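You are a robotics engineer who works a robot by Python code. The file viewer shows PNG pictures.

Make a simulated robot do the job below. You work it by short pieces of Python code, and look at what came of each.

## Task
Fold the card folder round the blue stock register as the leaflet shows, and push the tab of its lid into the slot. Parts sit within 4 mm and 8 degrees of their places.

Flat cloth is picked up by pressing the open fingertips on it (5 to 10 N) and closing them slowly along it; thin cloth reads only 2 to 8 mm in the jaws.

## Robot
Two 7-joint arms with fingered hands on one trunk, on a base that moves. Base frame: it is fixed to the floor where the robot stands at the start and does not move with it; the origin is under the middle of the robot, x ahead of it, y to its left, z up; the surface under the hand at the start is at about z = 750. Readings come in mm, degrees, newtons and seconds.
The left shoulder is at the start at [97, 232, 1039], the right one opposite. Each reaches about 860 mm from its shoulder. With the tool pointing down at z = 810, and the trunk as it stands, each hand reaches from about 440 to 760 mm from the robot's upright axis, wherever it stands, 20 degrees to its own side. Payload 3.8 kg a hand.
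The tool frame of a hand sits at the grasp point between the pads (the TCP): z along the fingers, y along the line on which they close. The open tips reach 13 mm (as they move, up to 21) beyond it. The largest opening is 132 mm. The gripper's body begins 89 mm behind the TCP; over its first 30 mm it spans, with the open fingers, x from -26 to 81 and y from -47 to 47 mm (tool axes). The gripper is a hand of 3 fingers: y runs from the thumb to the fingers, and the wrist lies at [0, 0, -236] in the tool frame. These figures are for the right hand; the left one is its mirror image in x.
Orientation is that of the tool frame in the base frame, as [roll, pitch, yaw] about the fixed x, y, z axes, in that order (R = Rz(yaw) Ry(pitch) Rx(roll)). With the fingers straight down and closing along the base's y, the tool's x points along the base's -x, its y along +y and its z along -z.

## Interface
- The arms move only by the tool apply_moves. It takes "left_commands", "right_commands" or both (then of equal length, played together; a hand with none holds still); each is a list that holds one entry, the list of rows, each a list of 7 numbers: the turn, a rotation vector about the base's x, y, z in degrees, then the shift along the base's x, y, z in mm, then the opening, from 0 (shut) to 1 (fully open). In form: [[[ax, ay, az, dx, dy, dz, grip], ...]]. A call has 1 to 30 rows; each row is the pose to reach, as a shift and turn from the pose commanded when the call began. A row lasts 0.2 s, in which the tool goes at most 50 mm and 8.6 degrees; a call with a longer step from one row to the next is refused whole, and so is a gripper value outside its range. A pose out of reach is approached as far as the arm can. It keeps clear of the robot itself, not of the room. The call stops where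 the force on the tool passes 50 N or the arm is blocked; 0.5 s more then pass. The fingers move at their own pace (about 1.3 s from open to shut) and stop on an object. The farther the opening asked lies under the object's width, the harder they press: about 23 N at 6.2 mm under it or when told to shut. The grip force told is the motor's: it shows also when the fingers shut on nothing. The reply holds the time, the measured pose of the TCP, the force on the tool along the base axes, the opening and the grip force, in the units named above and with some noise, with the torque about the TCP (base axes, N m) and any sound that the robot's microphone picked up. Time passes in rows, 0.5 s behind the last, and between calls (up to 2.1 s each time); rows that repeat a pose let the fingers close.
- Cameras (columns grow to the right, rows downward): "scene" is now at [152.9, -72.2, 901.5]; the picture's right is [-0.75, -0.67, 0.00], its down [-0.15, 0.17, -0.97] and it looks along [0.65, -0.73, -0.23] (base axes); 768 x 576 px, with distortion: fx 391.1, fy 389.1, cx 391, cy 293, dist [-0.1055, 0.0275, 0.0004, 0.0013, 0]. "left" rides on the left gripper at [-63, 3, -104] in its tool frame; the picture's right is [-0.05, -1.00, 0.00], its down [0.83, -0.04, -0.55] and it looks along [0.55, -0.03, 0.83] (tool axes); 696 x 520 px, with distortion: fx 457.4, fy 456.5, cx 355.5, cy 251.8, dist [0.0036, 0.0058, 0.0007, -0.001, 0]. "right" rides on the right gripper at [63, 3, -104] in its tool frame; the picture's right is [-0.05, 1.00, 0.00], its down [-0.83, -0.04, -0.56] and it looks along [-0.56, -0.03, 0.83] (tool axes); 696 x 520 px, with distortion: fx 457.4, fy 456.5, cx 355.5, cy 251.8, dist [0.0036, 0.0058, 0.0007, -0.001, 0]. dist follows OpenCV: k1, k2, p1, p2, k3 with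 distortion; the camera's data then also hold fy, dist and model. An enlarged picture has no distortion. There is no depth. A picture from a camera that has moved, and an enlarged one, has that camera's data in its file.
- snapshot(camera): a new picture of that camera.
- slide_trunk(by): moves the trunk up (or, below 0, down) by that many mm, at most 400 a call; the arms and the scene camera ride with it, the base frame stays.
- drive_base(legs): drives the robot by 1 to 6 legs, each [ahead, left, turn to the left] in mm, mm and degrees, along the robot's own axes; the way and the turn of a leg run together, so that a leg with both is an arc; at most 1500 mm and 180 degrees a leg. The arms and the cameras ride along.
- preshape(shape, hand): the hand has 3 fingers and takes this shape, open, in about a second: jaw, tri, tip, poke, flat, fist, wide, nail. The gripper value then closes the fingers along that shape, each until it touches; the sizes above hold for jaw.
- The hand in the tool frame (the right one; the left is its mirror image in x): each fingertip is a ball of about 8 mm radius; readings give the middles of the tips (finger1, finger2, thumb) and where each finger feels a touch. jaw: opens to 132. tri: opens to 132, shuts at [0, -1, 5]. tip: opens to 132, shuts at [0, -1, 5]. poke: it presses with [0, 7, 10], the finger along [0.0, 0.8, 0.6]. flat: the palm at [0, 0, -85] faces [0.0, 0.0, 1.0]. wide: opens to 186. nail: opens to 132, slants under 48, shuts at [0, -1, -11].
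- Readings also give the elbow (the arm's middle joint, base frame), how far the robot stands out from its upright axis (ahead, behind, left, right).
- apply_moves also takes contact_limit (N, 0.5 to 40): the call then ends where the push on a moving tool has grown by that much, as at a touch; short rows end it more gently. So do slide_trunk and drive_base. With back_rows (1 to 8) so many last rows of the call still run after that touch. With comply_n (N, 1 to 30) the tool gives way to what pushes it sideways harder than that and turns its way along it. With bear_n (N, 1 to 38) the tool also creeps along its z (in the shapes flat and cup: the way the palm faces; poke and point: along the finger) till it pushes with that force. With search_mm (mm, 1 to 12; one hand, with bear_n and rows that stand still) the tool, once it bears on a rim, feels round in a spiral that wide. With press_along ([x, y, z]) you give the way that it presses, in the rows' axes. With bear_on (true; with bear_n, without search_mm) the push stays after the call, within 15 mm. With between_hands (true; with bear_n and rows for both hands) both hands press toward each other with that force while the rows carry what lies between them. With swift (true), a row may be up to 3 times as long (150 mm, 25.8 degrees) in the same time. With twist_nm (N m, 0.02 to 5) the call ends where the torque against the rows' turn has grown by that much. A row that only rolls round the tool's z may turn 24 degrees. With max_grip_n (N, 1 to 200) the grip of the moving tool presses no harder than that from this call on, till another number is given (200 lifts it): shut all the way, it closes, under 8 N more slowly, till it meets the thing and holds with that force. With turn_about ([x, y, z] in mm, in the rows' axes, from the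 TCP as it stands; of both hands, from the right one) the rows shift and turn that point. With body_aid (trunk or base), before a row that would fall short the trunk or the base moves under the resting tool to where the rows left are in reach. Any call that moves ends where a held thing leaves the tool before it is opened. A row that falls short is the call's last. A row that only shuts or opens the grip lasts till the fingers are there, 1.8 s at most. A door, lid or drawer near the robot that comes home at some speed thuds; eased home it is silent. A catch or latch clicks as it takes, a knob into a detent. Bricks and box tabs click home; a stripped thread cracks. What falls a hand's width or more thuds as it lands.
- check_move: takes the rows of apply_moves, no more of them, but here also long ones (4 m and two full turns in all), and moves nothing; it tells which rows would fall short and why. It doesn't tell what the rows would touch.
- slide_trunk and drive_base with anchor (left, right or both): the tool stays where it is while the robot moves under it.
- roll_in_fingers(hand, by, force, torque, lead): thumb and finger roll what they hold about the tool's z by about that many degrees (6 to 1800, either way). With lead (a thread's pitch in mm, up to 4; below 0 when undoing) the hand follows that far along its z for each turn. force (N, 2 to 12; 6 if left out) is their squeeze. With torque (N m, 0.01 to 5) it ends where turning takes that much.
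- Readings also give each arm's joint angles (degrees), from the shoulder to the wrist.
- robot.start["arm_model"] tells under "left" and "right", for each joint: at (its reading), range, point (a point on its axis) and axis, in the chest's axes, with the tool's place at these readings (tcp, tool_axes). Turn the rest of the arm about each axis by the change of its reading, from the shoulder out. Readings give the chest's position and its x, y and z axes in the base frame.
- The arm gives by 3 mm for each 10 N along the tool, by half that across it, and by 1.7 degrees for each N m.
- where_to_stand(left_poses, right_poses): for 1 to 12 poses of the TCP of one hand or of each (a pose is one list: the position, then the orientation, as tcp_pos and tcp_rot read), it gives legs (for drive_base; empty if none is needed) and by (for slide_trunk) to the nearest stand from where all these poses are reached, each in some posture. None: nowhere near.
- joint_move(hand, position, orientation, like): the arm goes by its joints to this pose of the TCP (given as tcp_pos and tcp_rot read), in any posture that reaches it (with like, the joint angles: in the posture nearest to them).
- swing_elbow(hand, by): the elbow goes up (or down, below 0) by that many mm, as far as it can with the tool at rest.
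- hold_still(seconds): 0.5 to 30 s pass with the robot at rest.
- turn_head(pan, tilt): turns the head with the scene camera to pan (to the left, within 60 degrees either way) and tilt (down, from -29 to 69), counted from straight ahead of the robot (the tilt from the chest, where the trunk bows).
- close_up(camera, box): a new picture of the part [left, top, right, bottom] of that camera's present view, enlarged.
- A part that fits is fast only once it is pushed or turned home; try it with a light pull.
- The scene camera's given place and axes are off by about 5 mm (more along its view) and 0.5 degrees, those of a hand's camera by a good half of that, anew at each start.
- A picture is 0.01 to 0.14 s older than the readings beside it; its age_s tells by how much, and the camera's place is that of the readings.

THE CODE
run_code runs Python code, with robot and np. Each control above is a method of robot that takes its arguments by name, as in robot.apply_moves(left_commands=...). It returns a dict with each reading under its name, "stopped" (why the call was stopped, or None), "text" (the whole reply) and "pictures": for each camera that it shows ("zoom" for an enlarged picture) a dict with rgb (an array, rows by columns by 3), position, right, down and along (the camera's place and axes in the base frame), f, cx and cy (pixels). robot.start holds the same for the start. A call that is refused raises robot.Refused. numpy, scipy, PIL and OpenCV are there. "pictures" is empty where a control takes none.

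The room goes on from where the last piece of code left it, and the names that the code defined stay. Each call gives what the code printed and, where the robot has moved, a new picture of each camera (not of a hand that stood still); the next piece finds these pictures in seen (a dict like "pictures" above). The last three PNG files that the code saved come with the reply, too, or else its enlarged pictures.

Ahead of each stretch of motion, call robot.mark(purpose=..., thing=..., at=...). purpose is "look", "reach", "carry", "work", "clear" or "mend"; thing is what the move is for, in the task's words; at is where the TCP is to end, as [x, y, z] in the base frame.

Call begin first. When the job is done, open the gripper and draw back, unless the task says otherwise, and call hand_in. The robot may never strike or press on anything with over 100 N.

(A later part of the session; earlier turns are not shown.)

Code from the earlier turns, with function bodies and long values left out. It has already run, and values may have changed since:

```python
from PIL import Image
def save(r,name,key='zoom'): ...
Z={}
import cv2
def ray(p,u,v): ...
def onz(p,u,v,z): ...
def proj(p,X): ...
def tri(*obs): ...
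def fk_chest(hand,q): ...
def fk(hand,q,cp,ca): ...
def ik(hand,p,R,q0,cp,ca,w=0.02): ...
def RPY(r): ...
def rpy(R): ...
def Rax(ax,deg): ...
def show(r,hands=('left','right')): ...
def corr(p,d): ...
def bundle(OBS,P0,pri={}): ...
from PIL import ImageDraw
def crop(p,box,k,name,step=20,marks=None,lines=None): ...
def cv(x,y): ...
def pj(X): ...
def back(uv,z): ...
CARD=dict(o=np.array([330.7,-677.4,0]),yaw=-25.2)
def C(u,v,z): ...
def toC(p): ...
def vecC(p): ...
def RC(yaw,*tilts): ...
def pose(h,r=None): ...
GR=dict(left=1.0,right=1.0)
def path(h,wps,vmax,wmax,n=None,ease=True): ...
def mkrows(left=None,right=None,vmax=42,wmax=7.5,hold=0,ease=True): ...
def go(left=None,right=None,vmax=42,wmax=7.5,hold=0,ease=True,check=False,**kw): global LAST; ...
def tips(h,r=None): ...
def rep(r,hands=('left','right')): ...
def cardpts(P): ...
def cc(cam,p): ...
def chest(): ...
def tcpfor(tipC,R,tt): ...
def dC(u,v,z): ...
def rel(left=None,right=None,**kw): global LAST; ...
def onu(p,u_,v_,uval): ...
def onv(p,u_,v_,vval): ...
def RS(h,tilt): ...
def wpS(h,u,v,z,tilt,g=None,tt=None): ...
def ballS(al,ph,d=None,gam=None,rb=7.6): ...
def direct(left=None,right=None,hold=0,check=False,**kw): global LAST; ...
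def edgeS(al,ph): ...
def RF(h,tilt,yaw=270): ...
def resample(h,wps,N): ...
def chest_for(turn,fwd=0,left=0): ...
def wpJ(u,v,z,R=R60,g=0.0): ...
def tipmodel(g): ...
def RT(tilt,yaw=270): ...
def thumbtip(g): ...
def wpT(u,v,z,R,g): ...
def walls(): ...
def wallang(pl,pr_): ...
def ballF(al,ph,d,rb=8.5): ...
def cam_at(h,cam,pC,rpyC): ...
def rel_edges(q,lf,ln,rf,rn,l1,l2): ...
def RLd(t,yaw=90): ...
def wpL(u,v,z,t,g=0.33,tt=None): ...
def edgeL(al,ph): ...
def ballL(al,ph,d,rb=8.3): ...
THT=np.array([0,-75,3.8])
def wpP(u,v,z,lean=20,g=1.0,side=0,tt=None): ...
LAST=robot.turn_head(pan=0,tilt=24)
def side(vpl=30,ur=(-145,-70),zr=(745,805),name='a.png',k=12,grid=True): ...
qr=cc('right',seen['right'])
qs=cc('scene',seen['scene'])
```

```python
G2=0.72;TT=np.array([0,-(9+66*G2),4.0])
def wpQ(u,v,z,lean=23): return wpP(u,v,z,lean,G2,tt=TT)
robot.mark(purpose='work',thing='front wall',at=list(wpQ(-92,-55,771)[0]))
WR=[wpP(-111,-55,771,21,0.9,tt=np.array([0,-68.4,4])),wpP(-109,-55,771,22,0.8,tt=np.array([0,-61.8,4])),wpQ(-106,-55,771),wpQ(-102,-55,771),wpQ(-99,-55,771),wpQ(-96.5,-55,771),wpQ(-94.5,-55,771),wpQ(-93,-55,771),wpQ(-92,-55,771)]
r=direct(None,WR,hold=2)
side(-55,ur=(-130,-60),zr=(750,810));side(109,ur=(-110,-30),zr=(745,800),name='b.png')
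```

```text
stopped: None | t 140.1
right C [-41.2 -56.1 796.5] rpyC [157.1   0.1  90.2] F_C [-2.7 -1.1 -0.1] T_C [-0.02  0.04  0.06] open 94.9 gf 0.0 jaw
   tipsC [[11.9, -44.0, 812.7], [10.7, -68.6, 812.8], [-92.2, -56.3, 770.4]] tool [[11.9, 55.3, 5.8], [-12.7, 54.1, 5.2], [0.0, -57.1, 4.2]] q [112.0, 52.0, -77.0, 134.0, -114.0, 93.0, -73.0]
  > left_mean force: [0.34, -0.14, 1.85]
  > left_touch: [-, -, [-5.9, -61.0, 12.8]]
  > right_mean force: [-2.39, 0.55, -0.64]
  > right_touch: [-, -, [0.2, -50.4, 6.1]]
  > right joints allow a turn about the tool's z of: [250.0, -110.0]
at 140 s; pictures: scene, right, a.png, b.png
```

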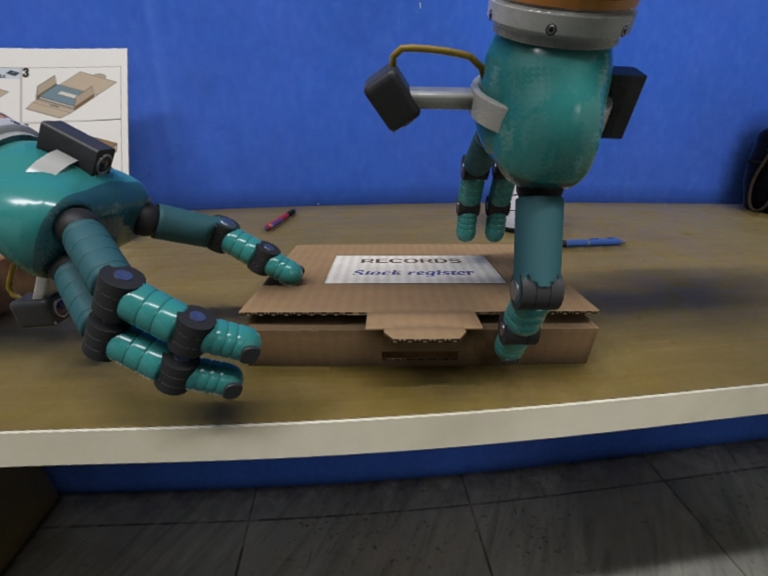

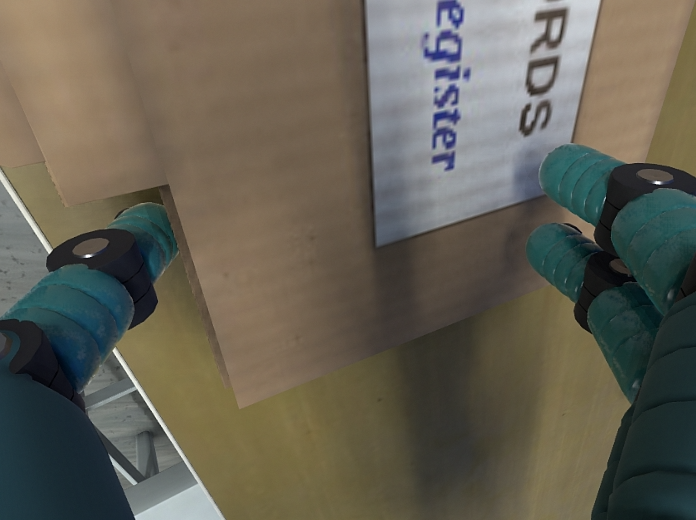

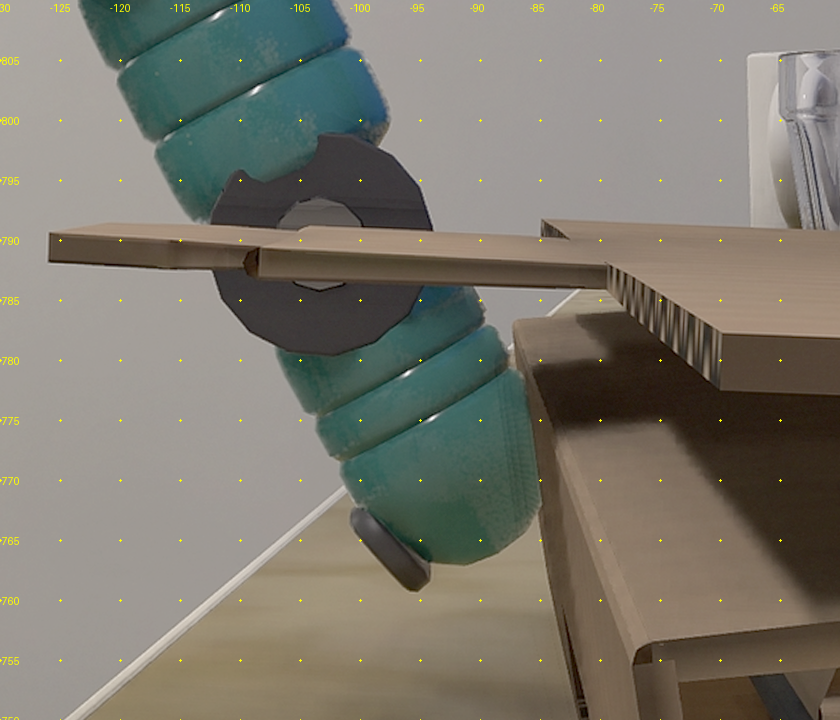

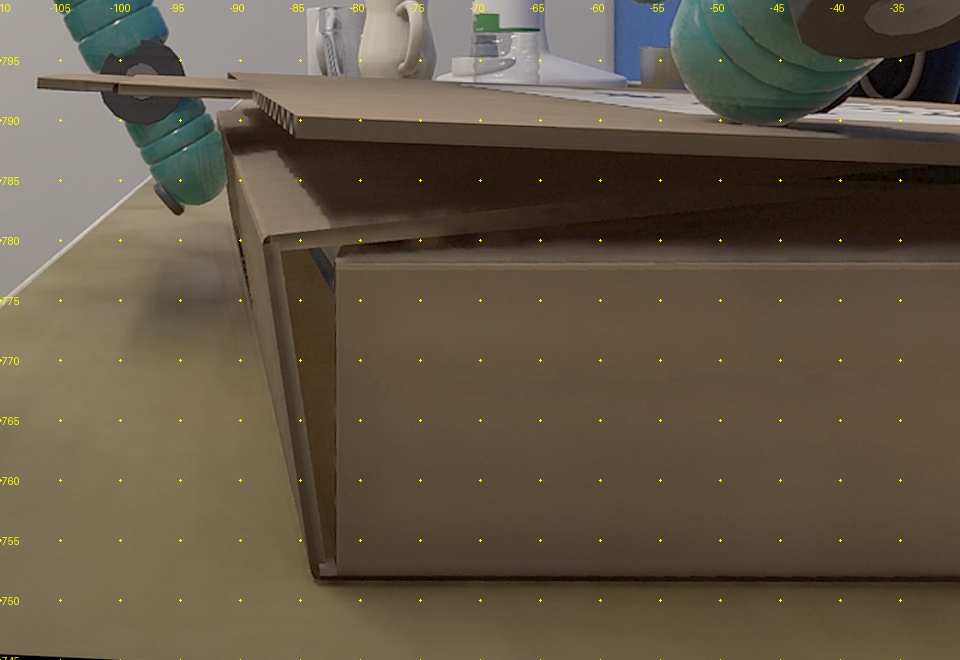

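```python
WR=[wpQ(-94,-55,773.5),wpQ(-94,-55,777),wpQ(-92.5,-55,777.5),wpQ(-91,-55,777.5),wpQ(-90,-55,777.5),wpQ(-89.3,-55,777.5)]
r=direct(None,WR,hold=1)
robot.mark(purpose='work',thing='lid of the card folder',at=list(pose('left')[0]+[0,0,-4]))
r=rel(left=[(0,0,-1),(0,0,-2),(0,0,-3),(0,0,-3),(0,0,-3),(0,0,-3)],bear_n=9,bear_on=True,press_along=[0,0,-1])
side(-55,ur=(-130,-60),zr=(750,810));side(109,ur=(-110,-30),zr=(745,800),name='b.png')
```

```text
stopped: None | t 141.7
right C [-37.7 -55.6 803.1] rpyC [156.5   0.   89.6] F_C [-2.4 -1.1 -2.1] T_C [-0.01  0.03  0.06] open 94.2 gf 0.0 jaw
   tipsC [[15.4, -44.0, 819.8], [13.9, -68.6, 819.9], [-88.4, -55.2, 776.5]] tool [[11.9, 55.3, 5.8], [-12.7, 54.1, 5.2], [0.0, -57.1, 4.2]] q [113.0, 52.0, -76.0, 134.0, -114.0, 94.0, -73.0]
  > left_touch: [-, -, [-6.3, -59.9, 13.0]]
  > right_touch: [-, -, [0.5, -50.5, 7.1]]
  > right joints allow a turn about the tool's z of: [250.0, -110.0]
stopped: None | t 143.1
left C [-91.3  90.7 791.5] rpyC [-177.7  -60.1  -92.2] F_C [-1.1  2.4  7.8] T_C [-0.01 -0.51  0.13] open 92.1 gf 0.1 jaw
   tipsC [[-145.5, 92.9, 777.4], [-145.6, 80.4, 798.1], [-36.0, 87.3, 791.0]] tool [[-12.2, 54.4, 4.8], [11.9, 54.1, 5.3], [0.2, -55.3, 3.6]] q [60.0, 84.0, -47.0, 130.0, -58.0, 32.0, 29.0]
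  > left_mean force: [0.17, 1.04, 6.16]
  > left_still pressing with: 9
  > left_touch: [-, -, [-5.3, -61.2, 12.7]]
  > right_mean force: [-1.9, -0.29, -0.64]
  > right_touch: [-, -, [0.3, -48.2, 6.1]]
  > left joints allow a turn about the tool's z of: [210.0, -240.0]
at 143 s; pictures: scene, right, left, a.png, b.png
```

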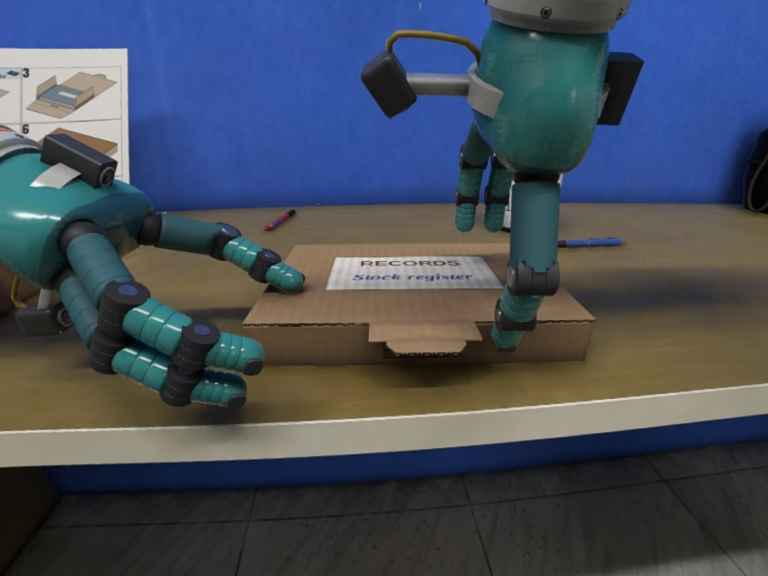

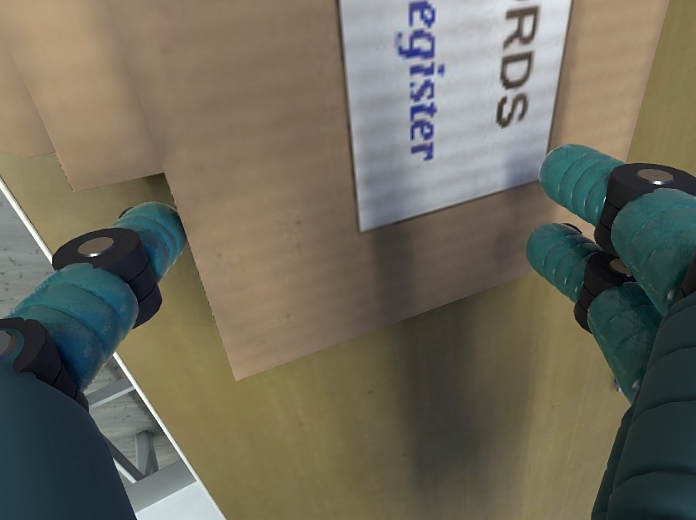

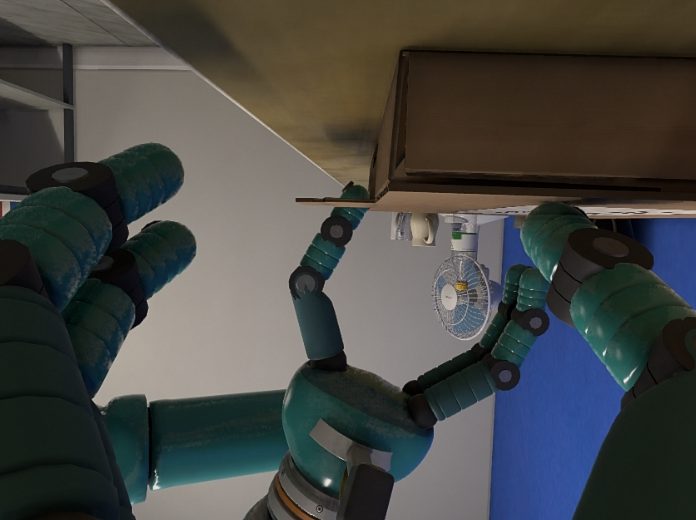

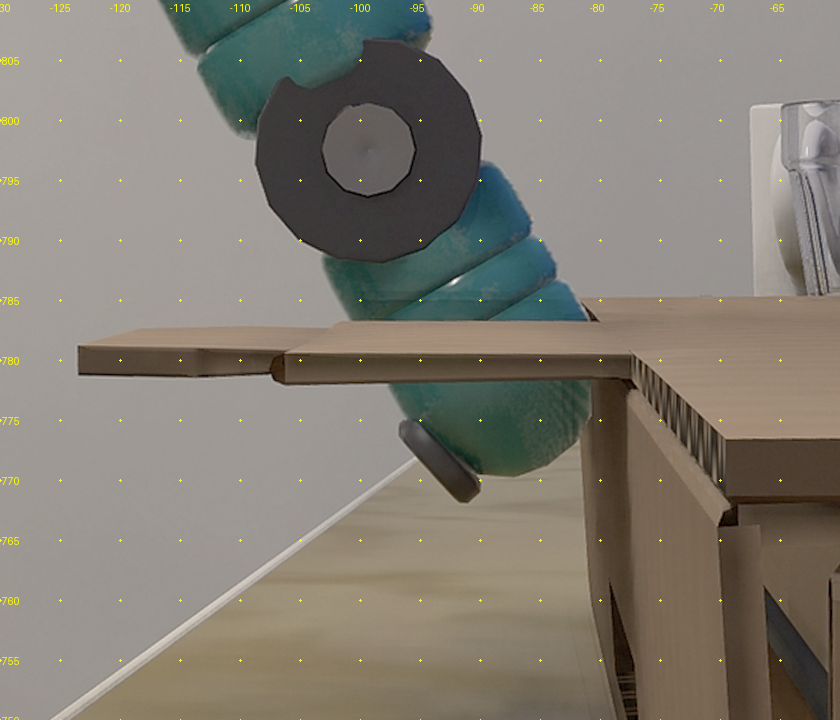

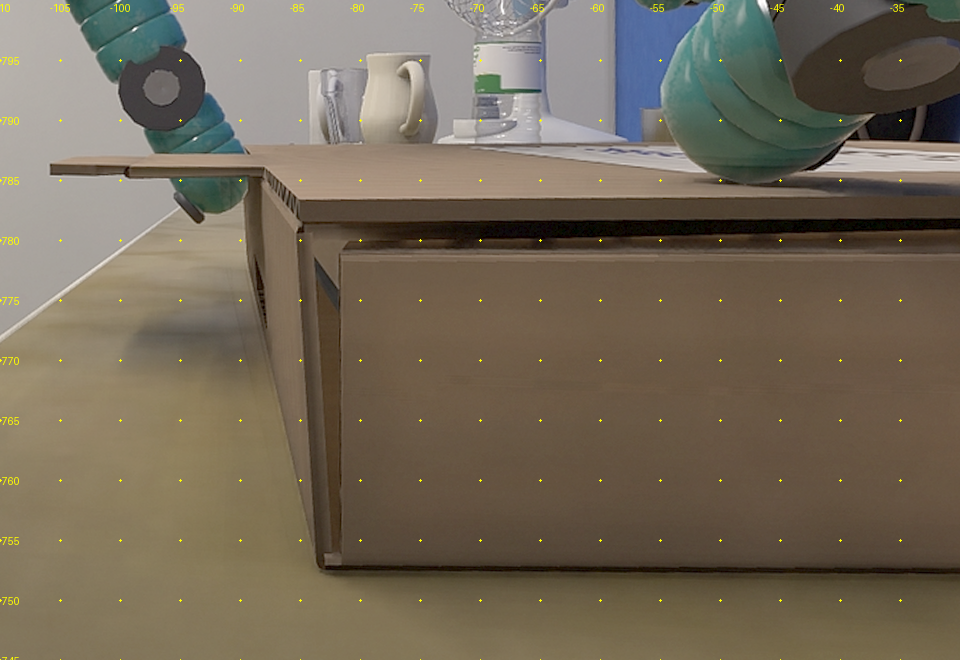

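```python
robot.mark(purpose='reach',thing='tab of the lid',at=list(wpQ(-128,-1,782)[0]))
r=go(right=[wpQ(-112,-53,778),wpQ(-131,-35,781),wpQ(-131,-8,782),wpQ(-128,-1,782)],vmax=16,hold=1)
side(18,ur=(-140,-70),zr=(750,805))
qr=cc('right',seen['right']) if False else cc('right',robot.snapshot(camera='right')['pictures']['right'])
Z['t']=save(robot.close_up(camera='right',box=[0,100,280,360]),'b.png')
```

```text
stopped: None | t 145.2
right C [-79.2   0.1 809.2] rpyC [157.5   0.   90.2] F_C [-0.3  0.8  0.1] T_C [-0.03  0.01 -0.01] open 94.6 gf 0.0 jaw
   tipsC [[-25.9, 12.2, 825.0], [-27.2, -12.4, 825.1], [-129.1, -0.2, 783.0]] tool [[11.9, 55.3, 5.8], [-12.7, 54.1, 5.2], [-0.1, -56.2, 5.1]] q [116.0, 40.0, -76.0, 132.0, -111.0, 99.0, -64.0]
  > left_still pressing with: 9
  > left_touch: [-, -, [-5.5, -61.6, 12.9]]
  > right joints allow a turn about the tool's z of: [240.0, -110.0]
at 145 s; pictures: scene, right, a.png, b.png
```

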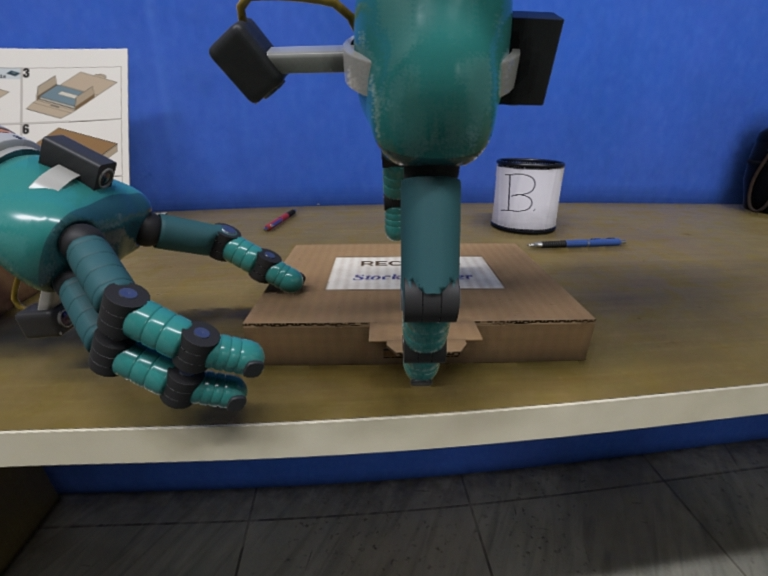

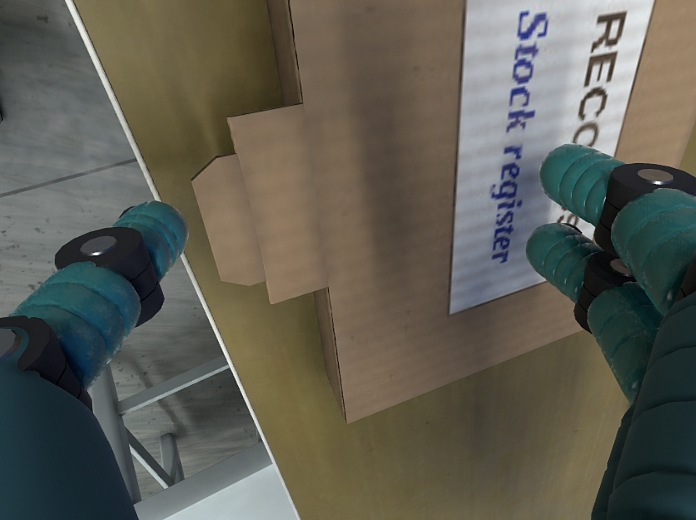

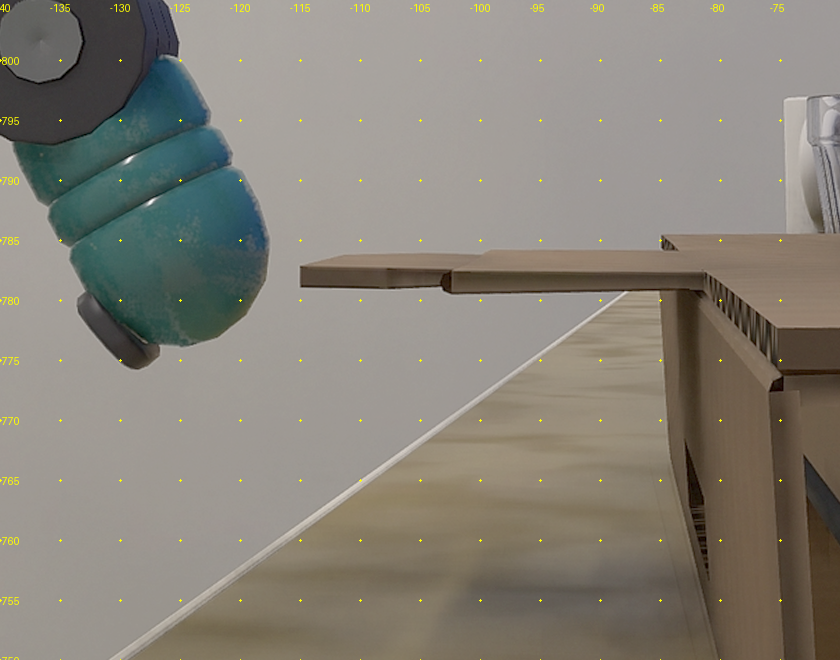

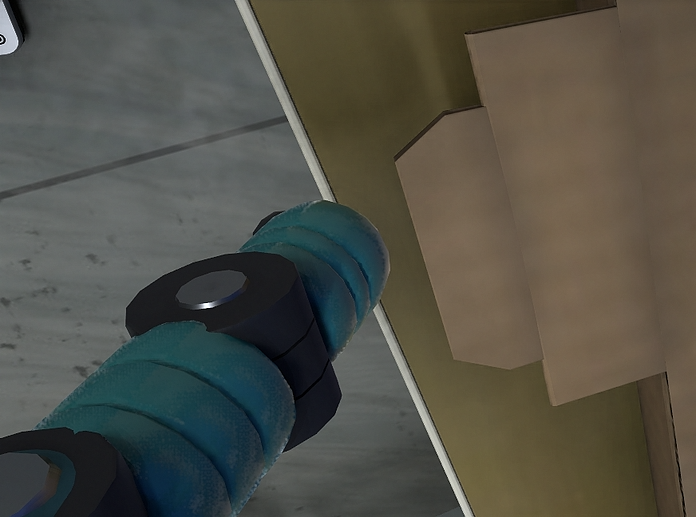

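```python
SH=np.array([-81.5,781.6]);LS,LT=20.5,13.2
def chain(sg,ph):
    s=np.radians(sg);t=np.radians(sg+ph)
    H=SH+LS*np.array([-np.cos(s),-np.sin(s)]);tv=np.array([-np.cos(t),-np.sin(t)]);n=np.array([-np.sin(t),np.cos(t)]);return H,tv,n
def ballE(sg,ph,gam=8):
    H,tv,n=chain(sg,ph);g=np.radians(gam);return H+LT*tv+0.75*n*min(1,(sg+ph)/20)+7.7*np.array([-np.cos(g),-np.sin(g)])
def ballFc(sg,ph,d):
    H,tv,n=chain(sg,ph);return H+d*tv+8.45*n
TT=np.array([0,-56.6,4.6])
robot.mark(purpose='work',thing='tab of the lid',at=list(wpQ(-115,-1,768)[0]))
pts=[np.array([-126,781.2]),np.array([-124,781]),np.array([-122.5,781]),ballE(0,0)+[1.0,0.4]]+[ballE(s,p)+[1.0,0] for s,p in[(2,4),(4,9),(6,16),(7,25),(7,35),(6,45),(5,55)]]
print(np.array(pts).T)
r=direct(None,[wpQ(u,-1,z) for u,z in pts],hold=1)
side(18,ur=(-140,-70),zr=(750,805))
```

```text
[[-126.   -124.   -122.5  -121.83 -121.76 -121.55 -121.03 -120.06 -118.78 -117.4  -115.8 ]
 [ 781.2   781.    781.    780.93  778.66  776.6   774.14  771.67  769.75  768.6   767.69]]
stopped: None | t 148.1
right C [-67.5  -1.4 793.7] rpyC [156.9   0.   89.8] F_C [-3.6 -0.4  0. ] T_C [-0.01  0.05  0.01] open 95.0 gf 0.1 jaw
   tipsC [[-14.4, 10.3, 810.1], [-15.8, -14.3, 810.1], [-118.9, -1.2, 767.0]] tool [[11.9, 55.3, 5.8], [-12.7, 54.1, 5.2], [0.0, -57.7, 4.4]] q [114.0, 40.0, -78.0, 130.0, -114.0, 97.0, -65.0]
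  > left_still pressing with: 9
  > left_touch: [-, -, [-4.7, -62.5, 12.0]]
  > right_touch: [-, -, [0.6, -50.9, 3.1]]
  > right joints allow a turn about the tool's z of: [240.0, -120.0]
at 148 s; pictures: scene, right, a.png
```

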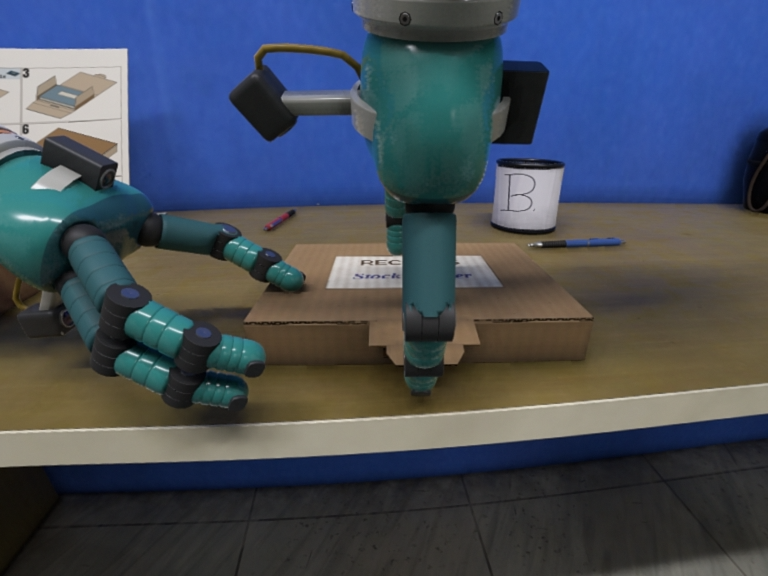

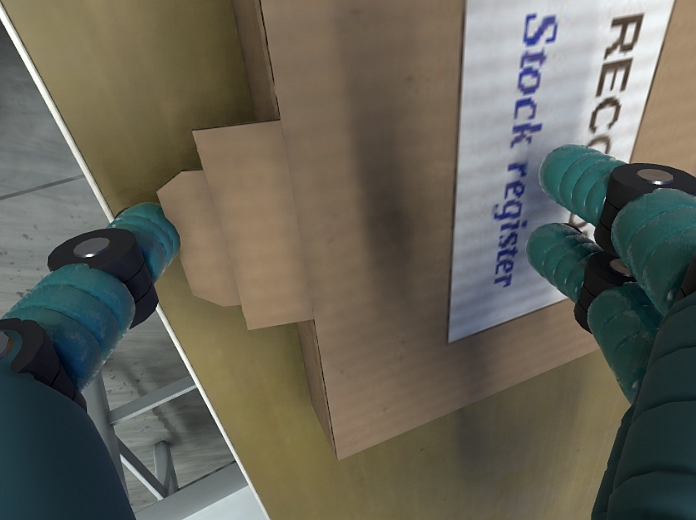

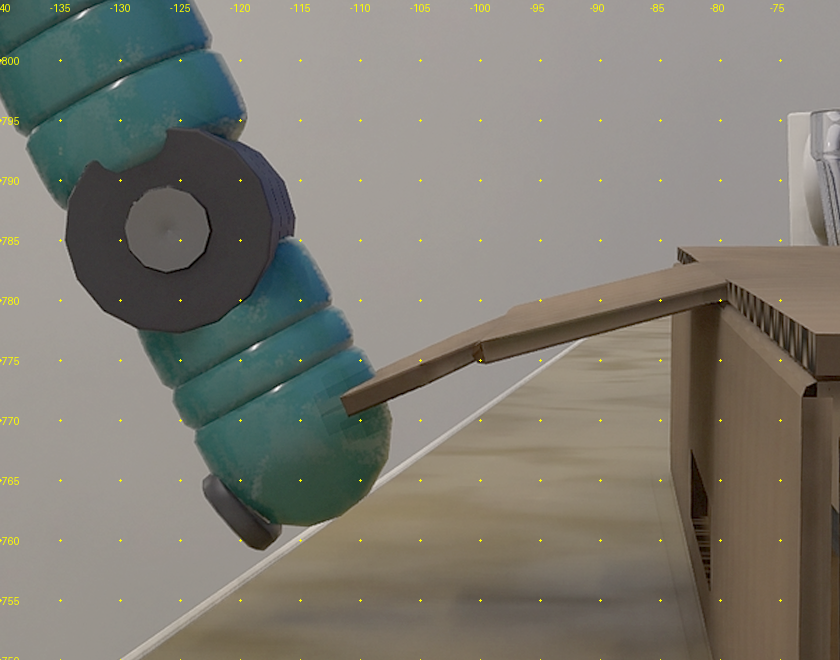

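```python
LAST=robot.hold_still(seconds=1.5)
for h in('left','right'): print(h,vecC(LAST[h+'_mean force']))
side(30,ur=(-125,-70),zr=(750,795),k=16);side(109,ur=(-110,-30),zr=(745,800),name='b.png')
```

```text
left [1.49 0.61 8.9 ]
right [-4.65 -0.26 -0.05]
at 150 s; pictures: scene, a.png, b.png
```

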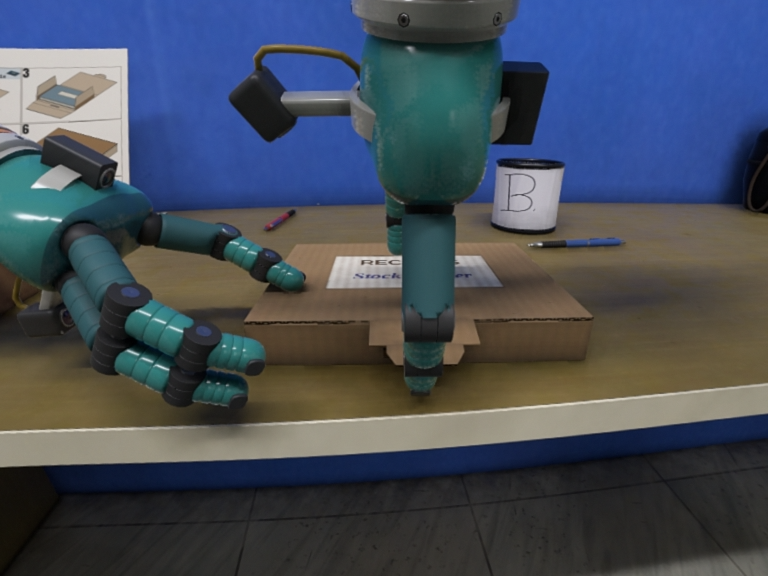

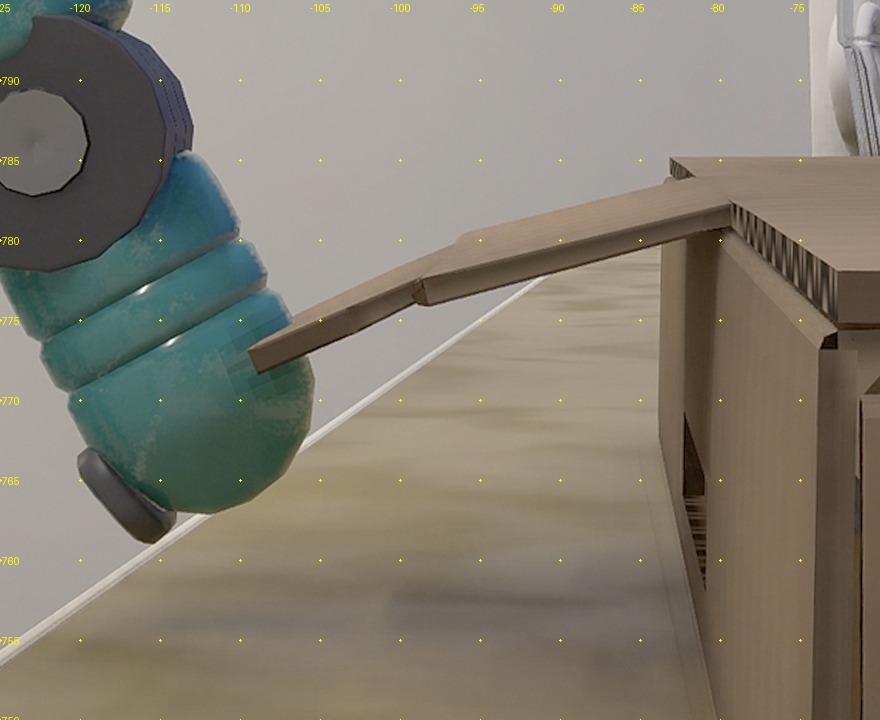

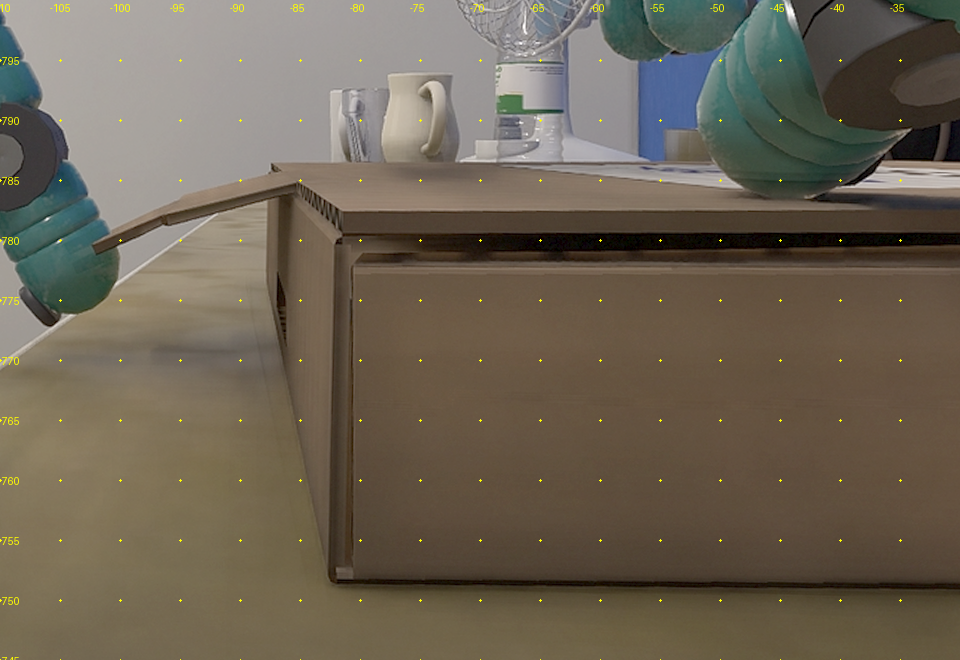

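```python
robot.mark(purpose='work',thing='tab of the lid',at=list(pose('left')[0]+dC(-3,0,-3)))
r=rel(left=[(0,0,0)]*5+[(-1,0,0),(-2,0,0),(-3,0,0),(-4,0,0)]+[(-4,0,0)]*5,bear_n=20,bear_on=True,press_along=[0,0,-1])
for h in('left','right'): print(h,vecC(LAST[h+'_mean force']))
side(30,ur=(-125,-70),zr=(750,795),k=16);side(109,ur=(-110,-30),zr=(745,800),name='b.png')
```

```text
stopped: None | t 152.5
left C [-92.   90.5 789.4] rpyC [-173.   -60.4  -96.1] F_C [ 5.   0.7 17.9] T_C [-0.16 -1.17  0.08] open 92.3 gf 0.0 jaw
   tipsC [[-145.5, 92.3, 773.2], [-146.4, 80.0, 793.9], [-34.5, 87.2, 791.5]] tool [[-12.2, 54.4, 4.8], [11.9, 54.1, 5.3], [0.4, -57.5, 3.5]] q [58.0, 84.0, -47.0, 130.0, -60.0, 30.0, 28.0]
  > left_mean force: [3.79, -0.03, 19.22]
  > left_still pressing with: 20
  > left_touch: [-, -, [-4.5, -64.7, 13.6]]
  > right_mean force: [-3.83, 1.69, 0.07]
  > right_touch: [-, -, [-0.1, -49.9, 3.8]]
  > left joints allow a turn about the tool's z of: [210.0, -240.0]
left [ 3.44  1.59 19.22]
right [-4.19 -0.1   0.07]
at 153 s; pictures: scene, left, a.png, b.png
```

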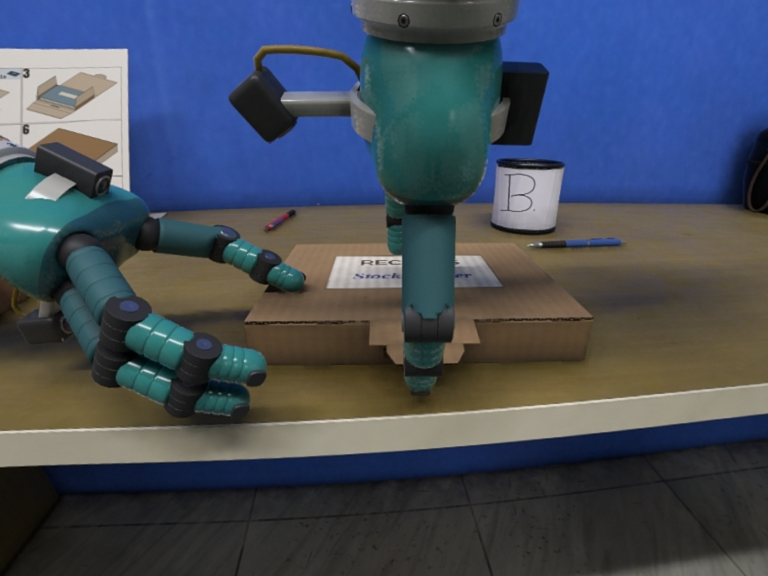

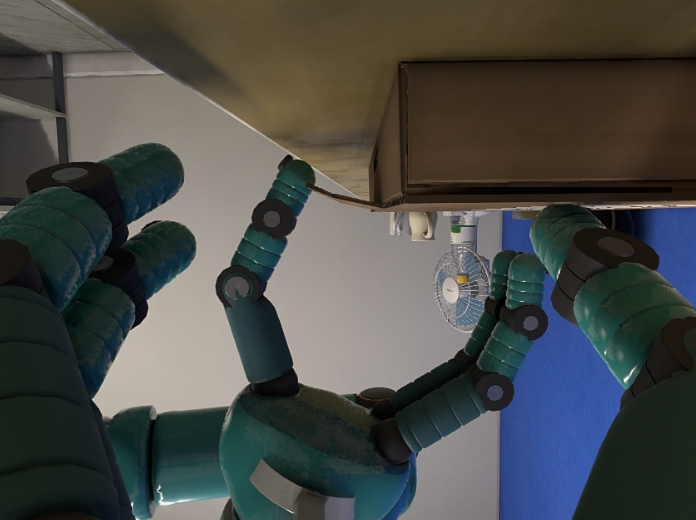

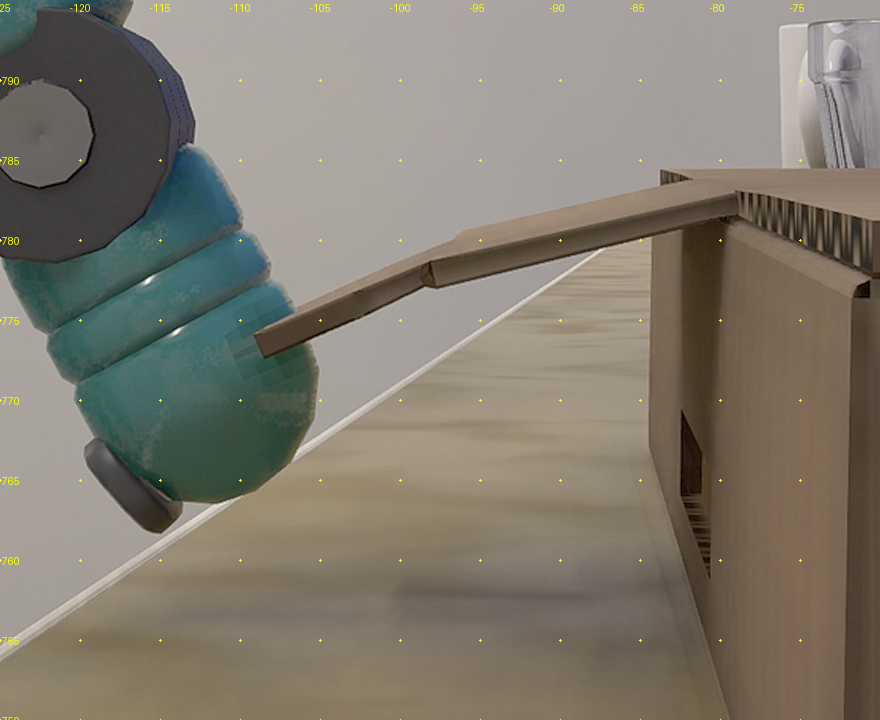

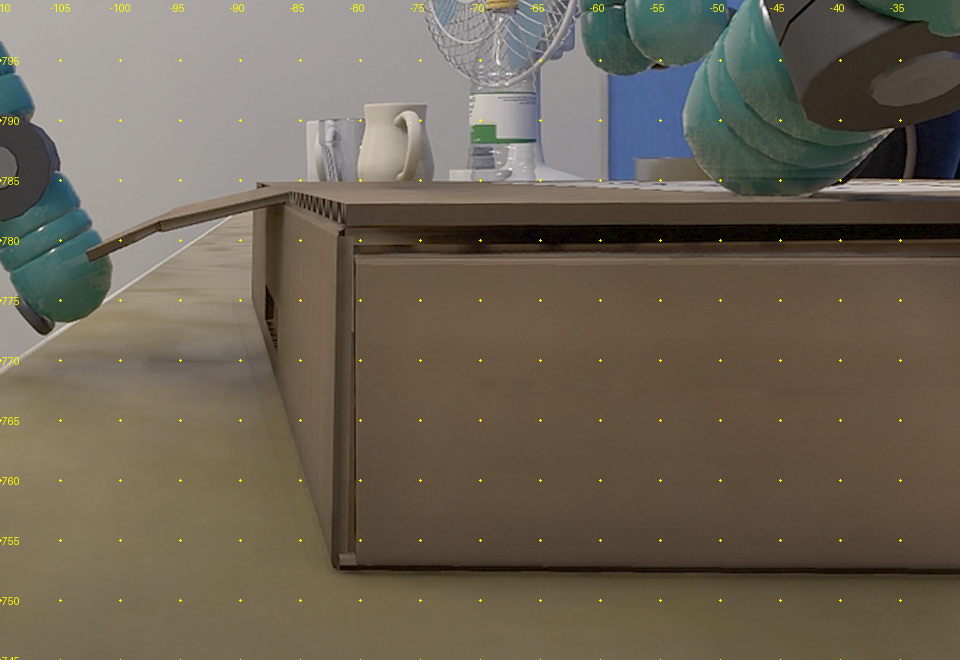

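```python
r=rel(right=[(1,0,0),(2,0,0.2),(3,0,0.4)]+[(3,0,0.4)]*4)
for h in('left','right'): print(h,vecC(LAST[h+'_mean force']))
side(30,ur=(-125,-70),zr=(750,795),k=16)
```

```text
stopped: None | t 154.4
right C [-64.1  -1.6 792.3] rpyC [157.    0.   89.9] F_C [-6.8  0.4 -0.8] T_C [0.02 0.09 0.  ] open 94.6 gf 0.0 jaw
   tipsC [[-11.0, 10.2, 808.6], [-12.3, -14.3, 808.7], [-115.8, -1.9, 766.4]] tool [[11.9, 55.3, 5.8], [-12.7, 54.1, 5.2], [-0.4, -57.7, 3.6]] q [114.0, 40.0, -78.0, 130.0, -114.0, 97.0, -66.0]
  > left_mean force: [4.85, -2.54, 18.96]
  > left_still pressing with: 20
  > left_touch: [-, -, [-4.4, -63.6, 13.3]]
  > right_mean force: [-6.15, 2.44, -0.83]
  > right_touch: [-, -, [0.2, -51.2, 1.5]]
  > right joints allow a turn about the tool's z of: [250.0, -110.0]
left [ 5.47 -0.23 18.96]
right [-6.6  -0.41 -0.83]
at 154 s; pictures: scene, a.png
```

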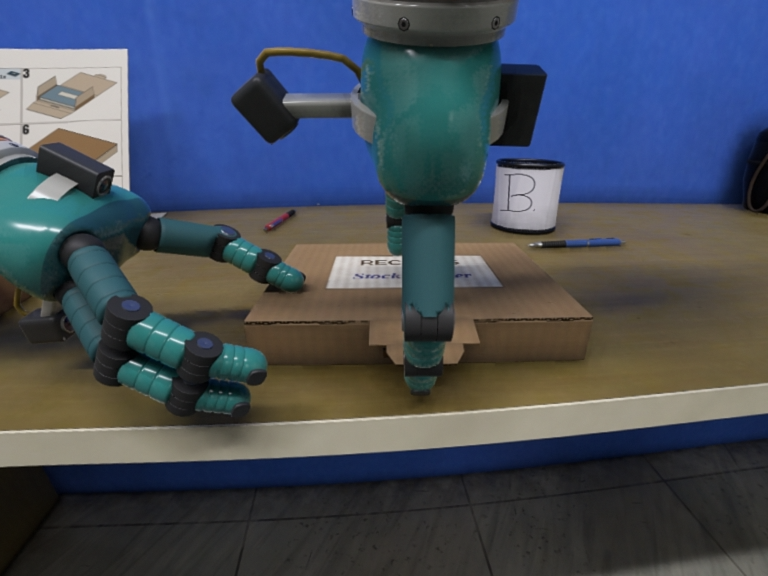

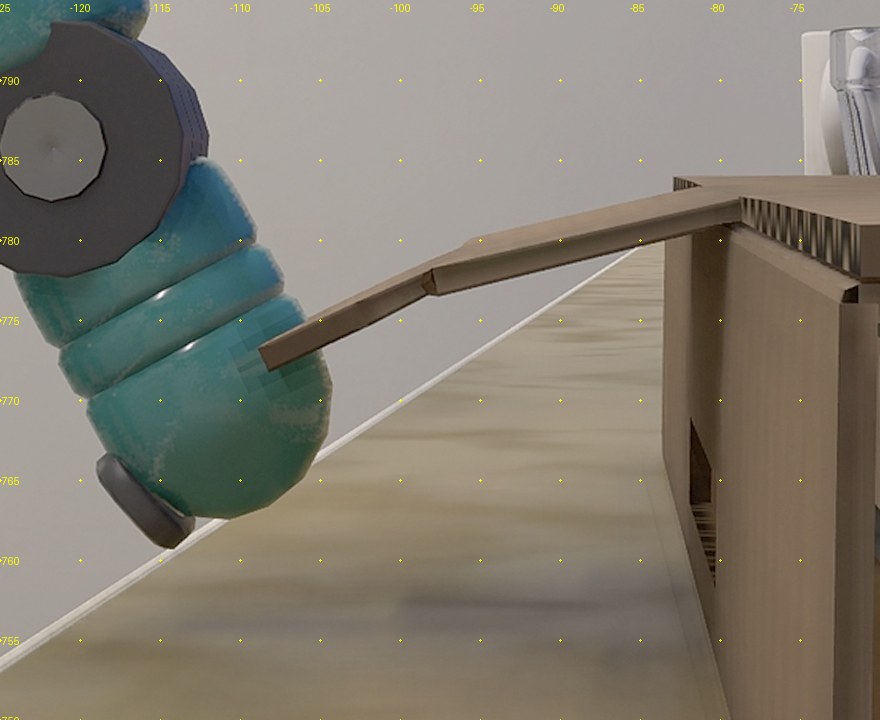

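```python
r=rel(right=[(0.5,0,-1.5),(1.3,0,-3),(2.5,0,-4.2),(4,0,-4.4),(5.5,0,-4.4),(7,0,-4.2)]+[(7,0,-4.2)]*3)
for h in('left','right'): print(h,vecC(LAST[h+'_mean force']))
side(20,ur=(-125,-70),zr=(750,795),k=16)
```

```text
stopped: None | t 156.7
right C [-53.7  -1.6 790.4] rpyC [156.6   0.   89.6] F_C [-1.7 -0.2 -1.6] T_C [0.03 0.   0.  ] open 94.1 gf 0.0 jaw
   tipsC [[-0.6, 9.9, 807.0], [-2.1, -14.7, 807.1], [-103.2, -1.3, 764.0]] tool [[11.9, 55.3, 5.8], [-12.7, 54.1, 5.2], [0.0, -55.9, 4.6]] q [114.0, 41.0, -78.0, 129.0, -115.0, 96.0, -67.0]
  > left_mean force: [3.33, 0.59, 21.02]
  > left_still pressing with: 20
  > left_touch: [-, -, [-5.2, -60.8, 13.5]]
  > right_mean force: [-1.06, 0.73, -1.16]
  > right_touch: [-, -, [-0.1, -47.5, 1.3]]
  > right joints allow a turn about the tool's z of: [250.0, -110.0]
left [ 2.76  1.95 21.02]
right [-1.27  0.21 -1.16]
at 157 s; pictures: scene, right, a.png
```

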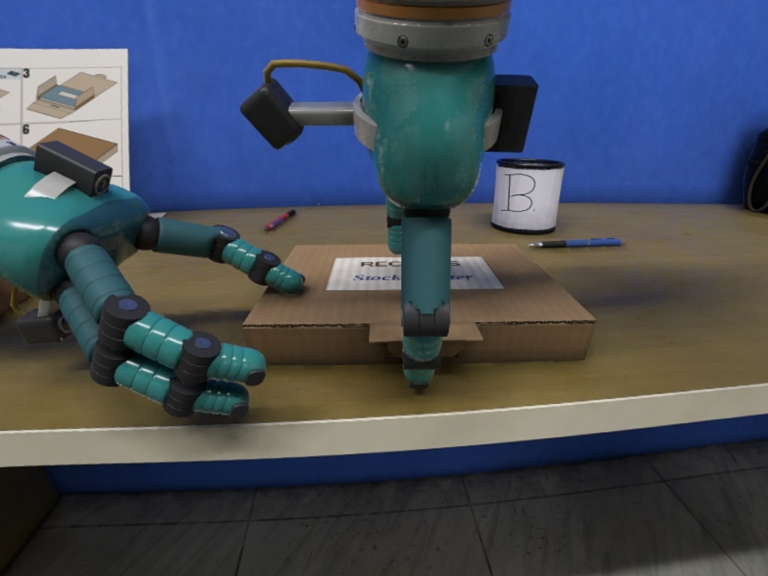

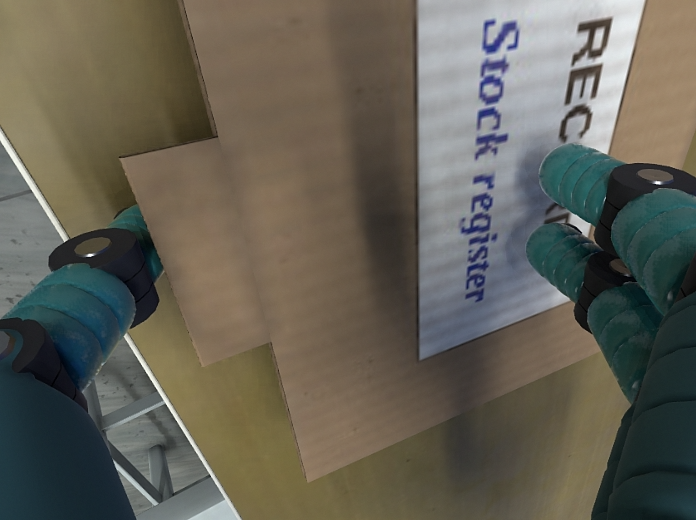

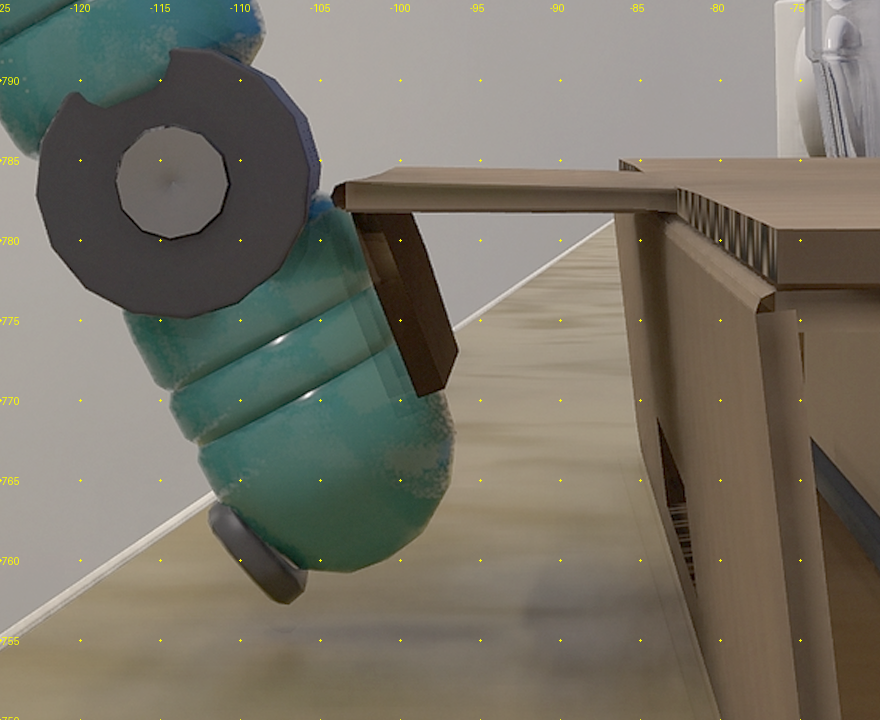

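```python
TT=np.array([0,-56.0,4.6])
WR=[wpQ(-103.2+5.2*f,-1.3,764+2.6*f,23.4+13*f) for f in(.2,.45,.7,.9,1)]
direct(None,WR,check=True)
r=direct(None,WR,hold=3)
for h in('left','right'): print(h,vecC(LAST[h+'_mean force']))
side(20,ur=(-125,-70),zr=(750,795),k=16)
```

```text
every row is in reach
right fingertips at the last pose, as now bent (base frame): [[328.0, -664.0, 831.0], [318.0, -685.0, 831.0], [240.0, -636.0, 765.0]]
stopped: None | t 159.3
right C [-56.5  -0.  802.6] rpyC [143.7  -0.1  90.4] F_C [-0.7 -0.7 -2. ] T_C [-0.02 -0.04  0.02] open 94.8 gf 0.1 jaw
   tipsC [[-8.5, 12.1, 830.7], [-9.7, -12.5, 830.4], [-98.8, -0.3, 765.8]] tool [[11.9, 55.3, 5.8], [-12.7, 54.1, 5.2], [0.0, -55.9, 4.6]] q [120.0, 38.0, -87.0, 135.0, -126.0, 101.0, -56.0]
  > left_mean force: [0.73, 1.95, 19.75]
  > left_still pressing with: 20
  > left_touch: [-, -, [-5.8, -62.5, 13.8]]
  > right_mean force: [-1.11, 0.29, -1.63]
  > right_touch: [-, -, [0.7, -49.2, 0.4]]
  > right joints allow a turn about the tool's z of: [240.0, -140.0]
left [-0.17  2.08 19.75]
right [-1.13 -0.21 -1.63]
at 159 s; pictures: scene, right, a.png
```

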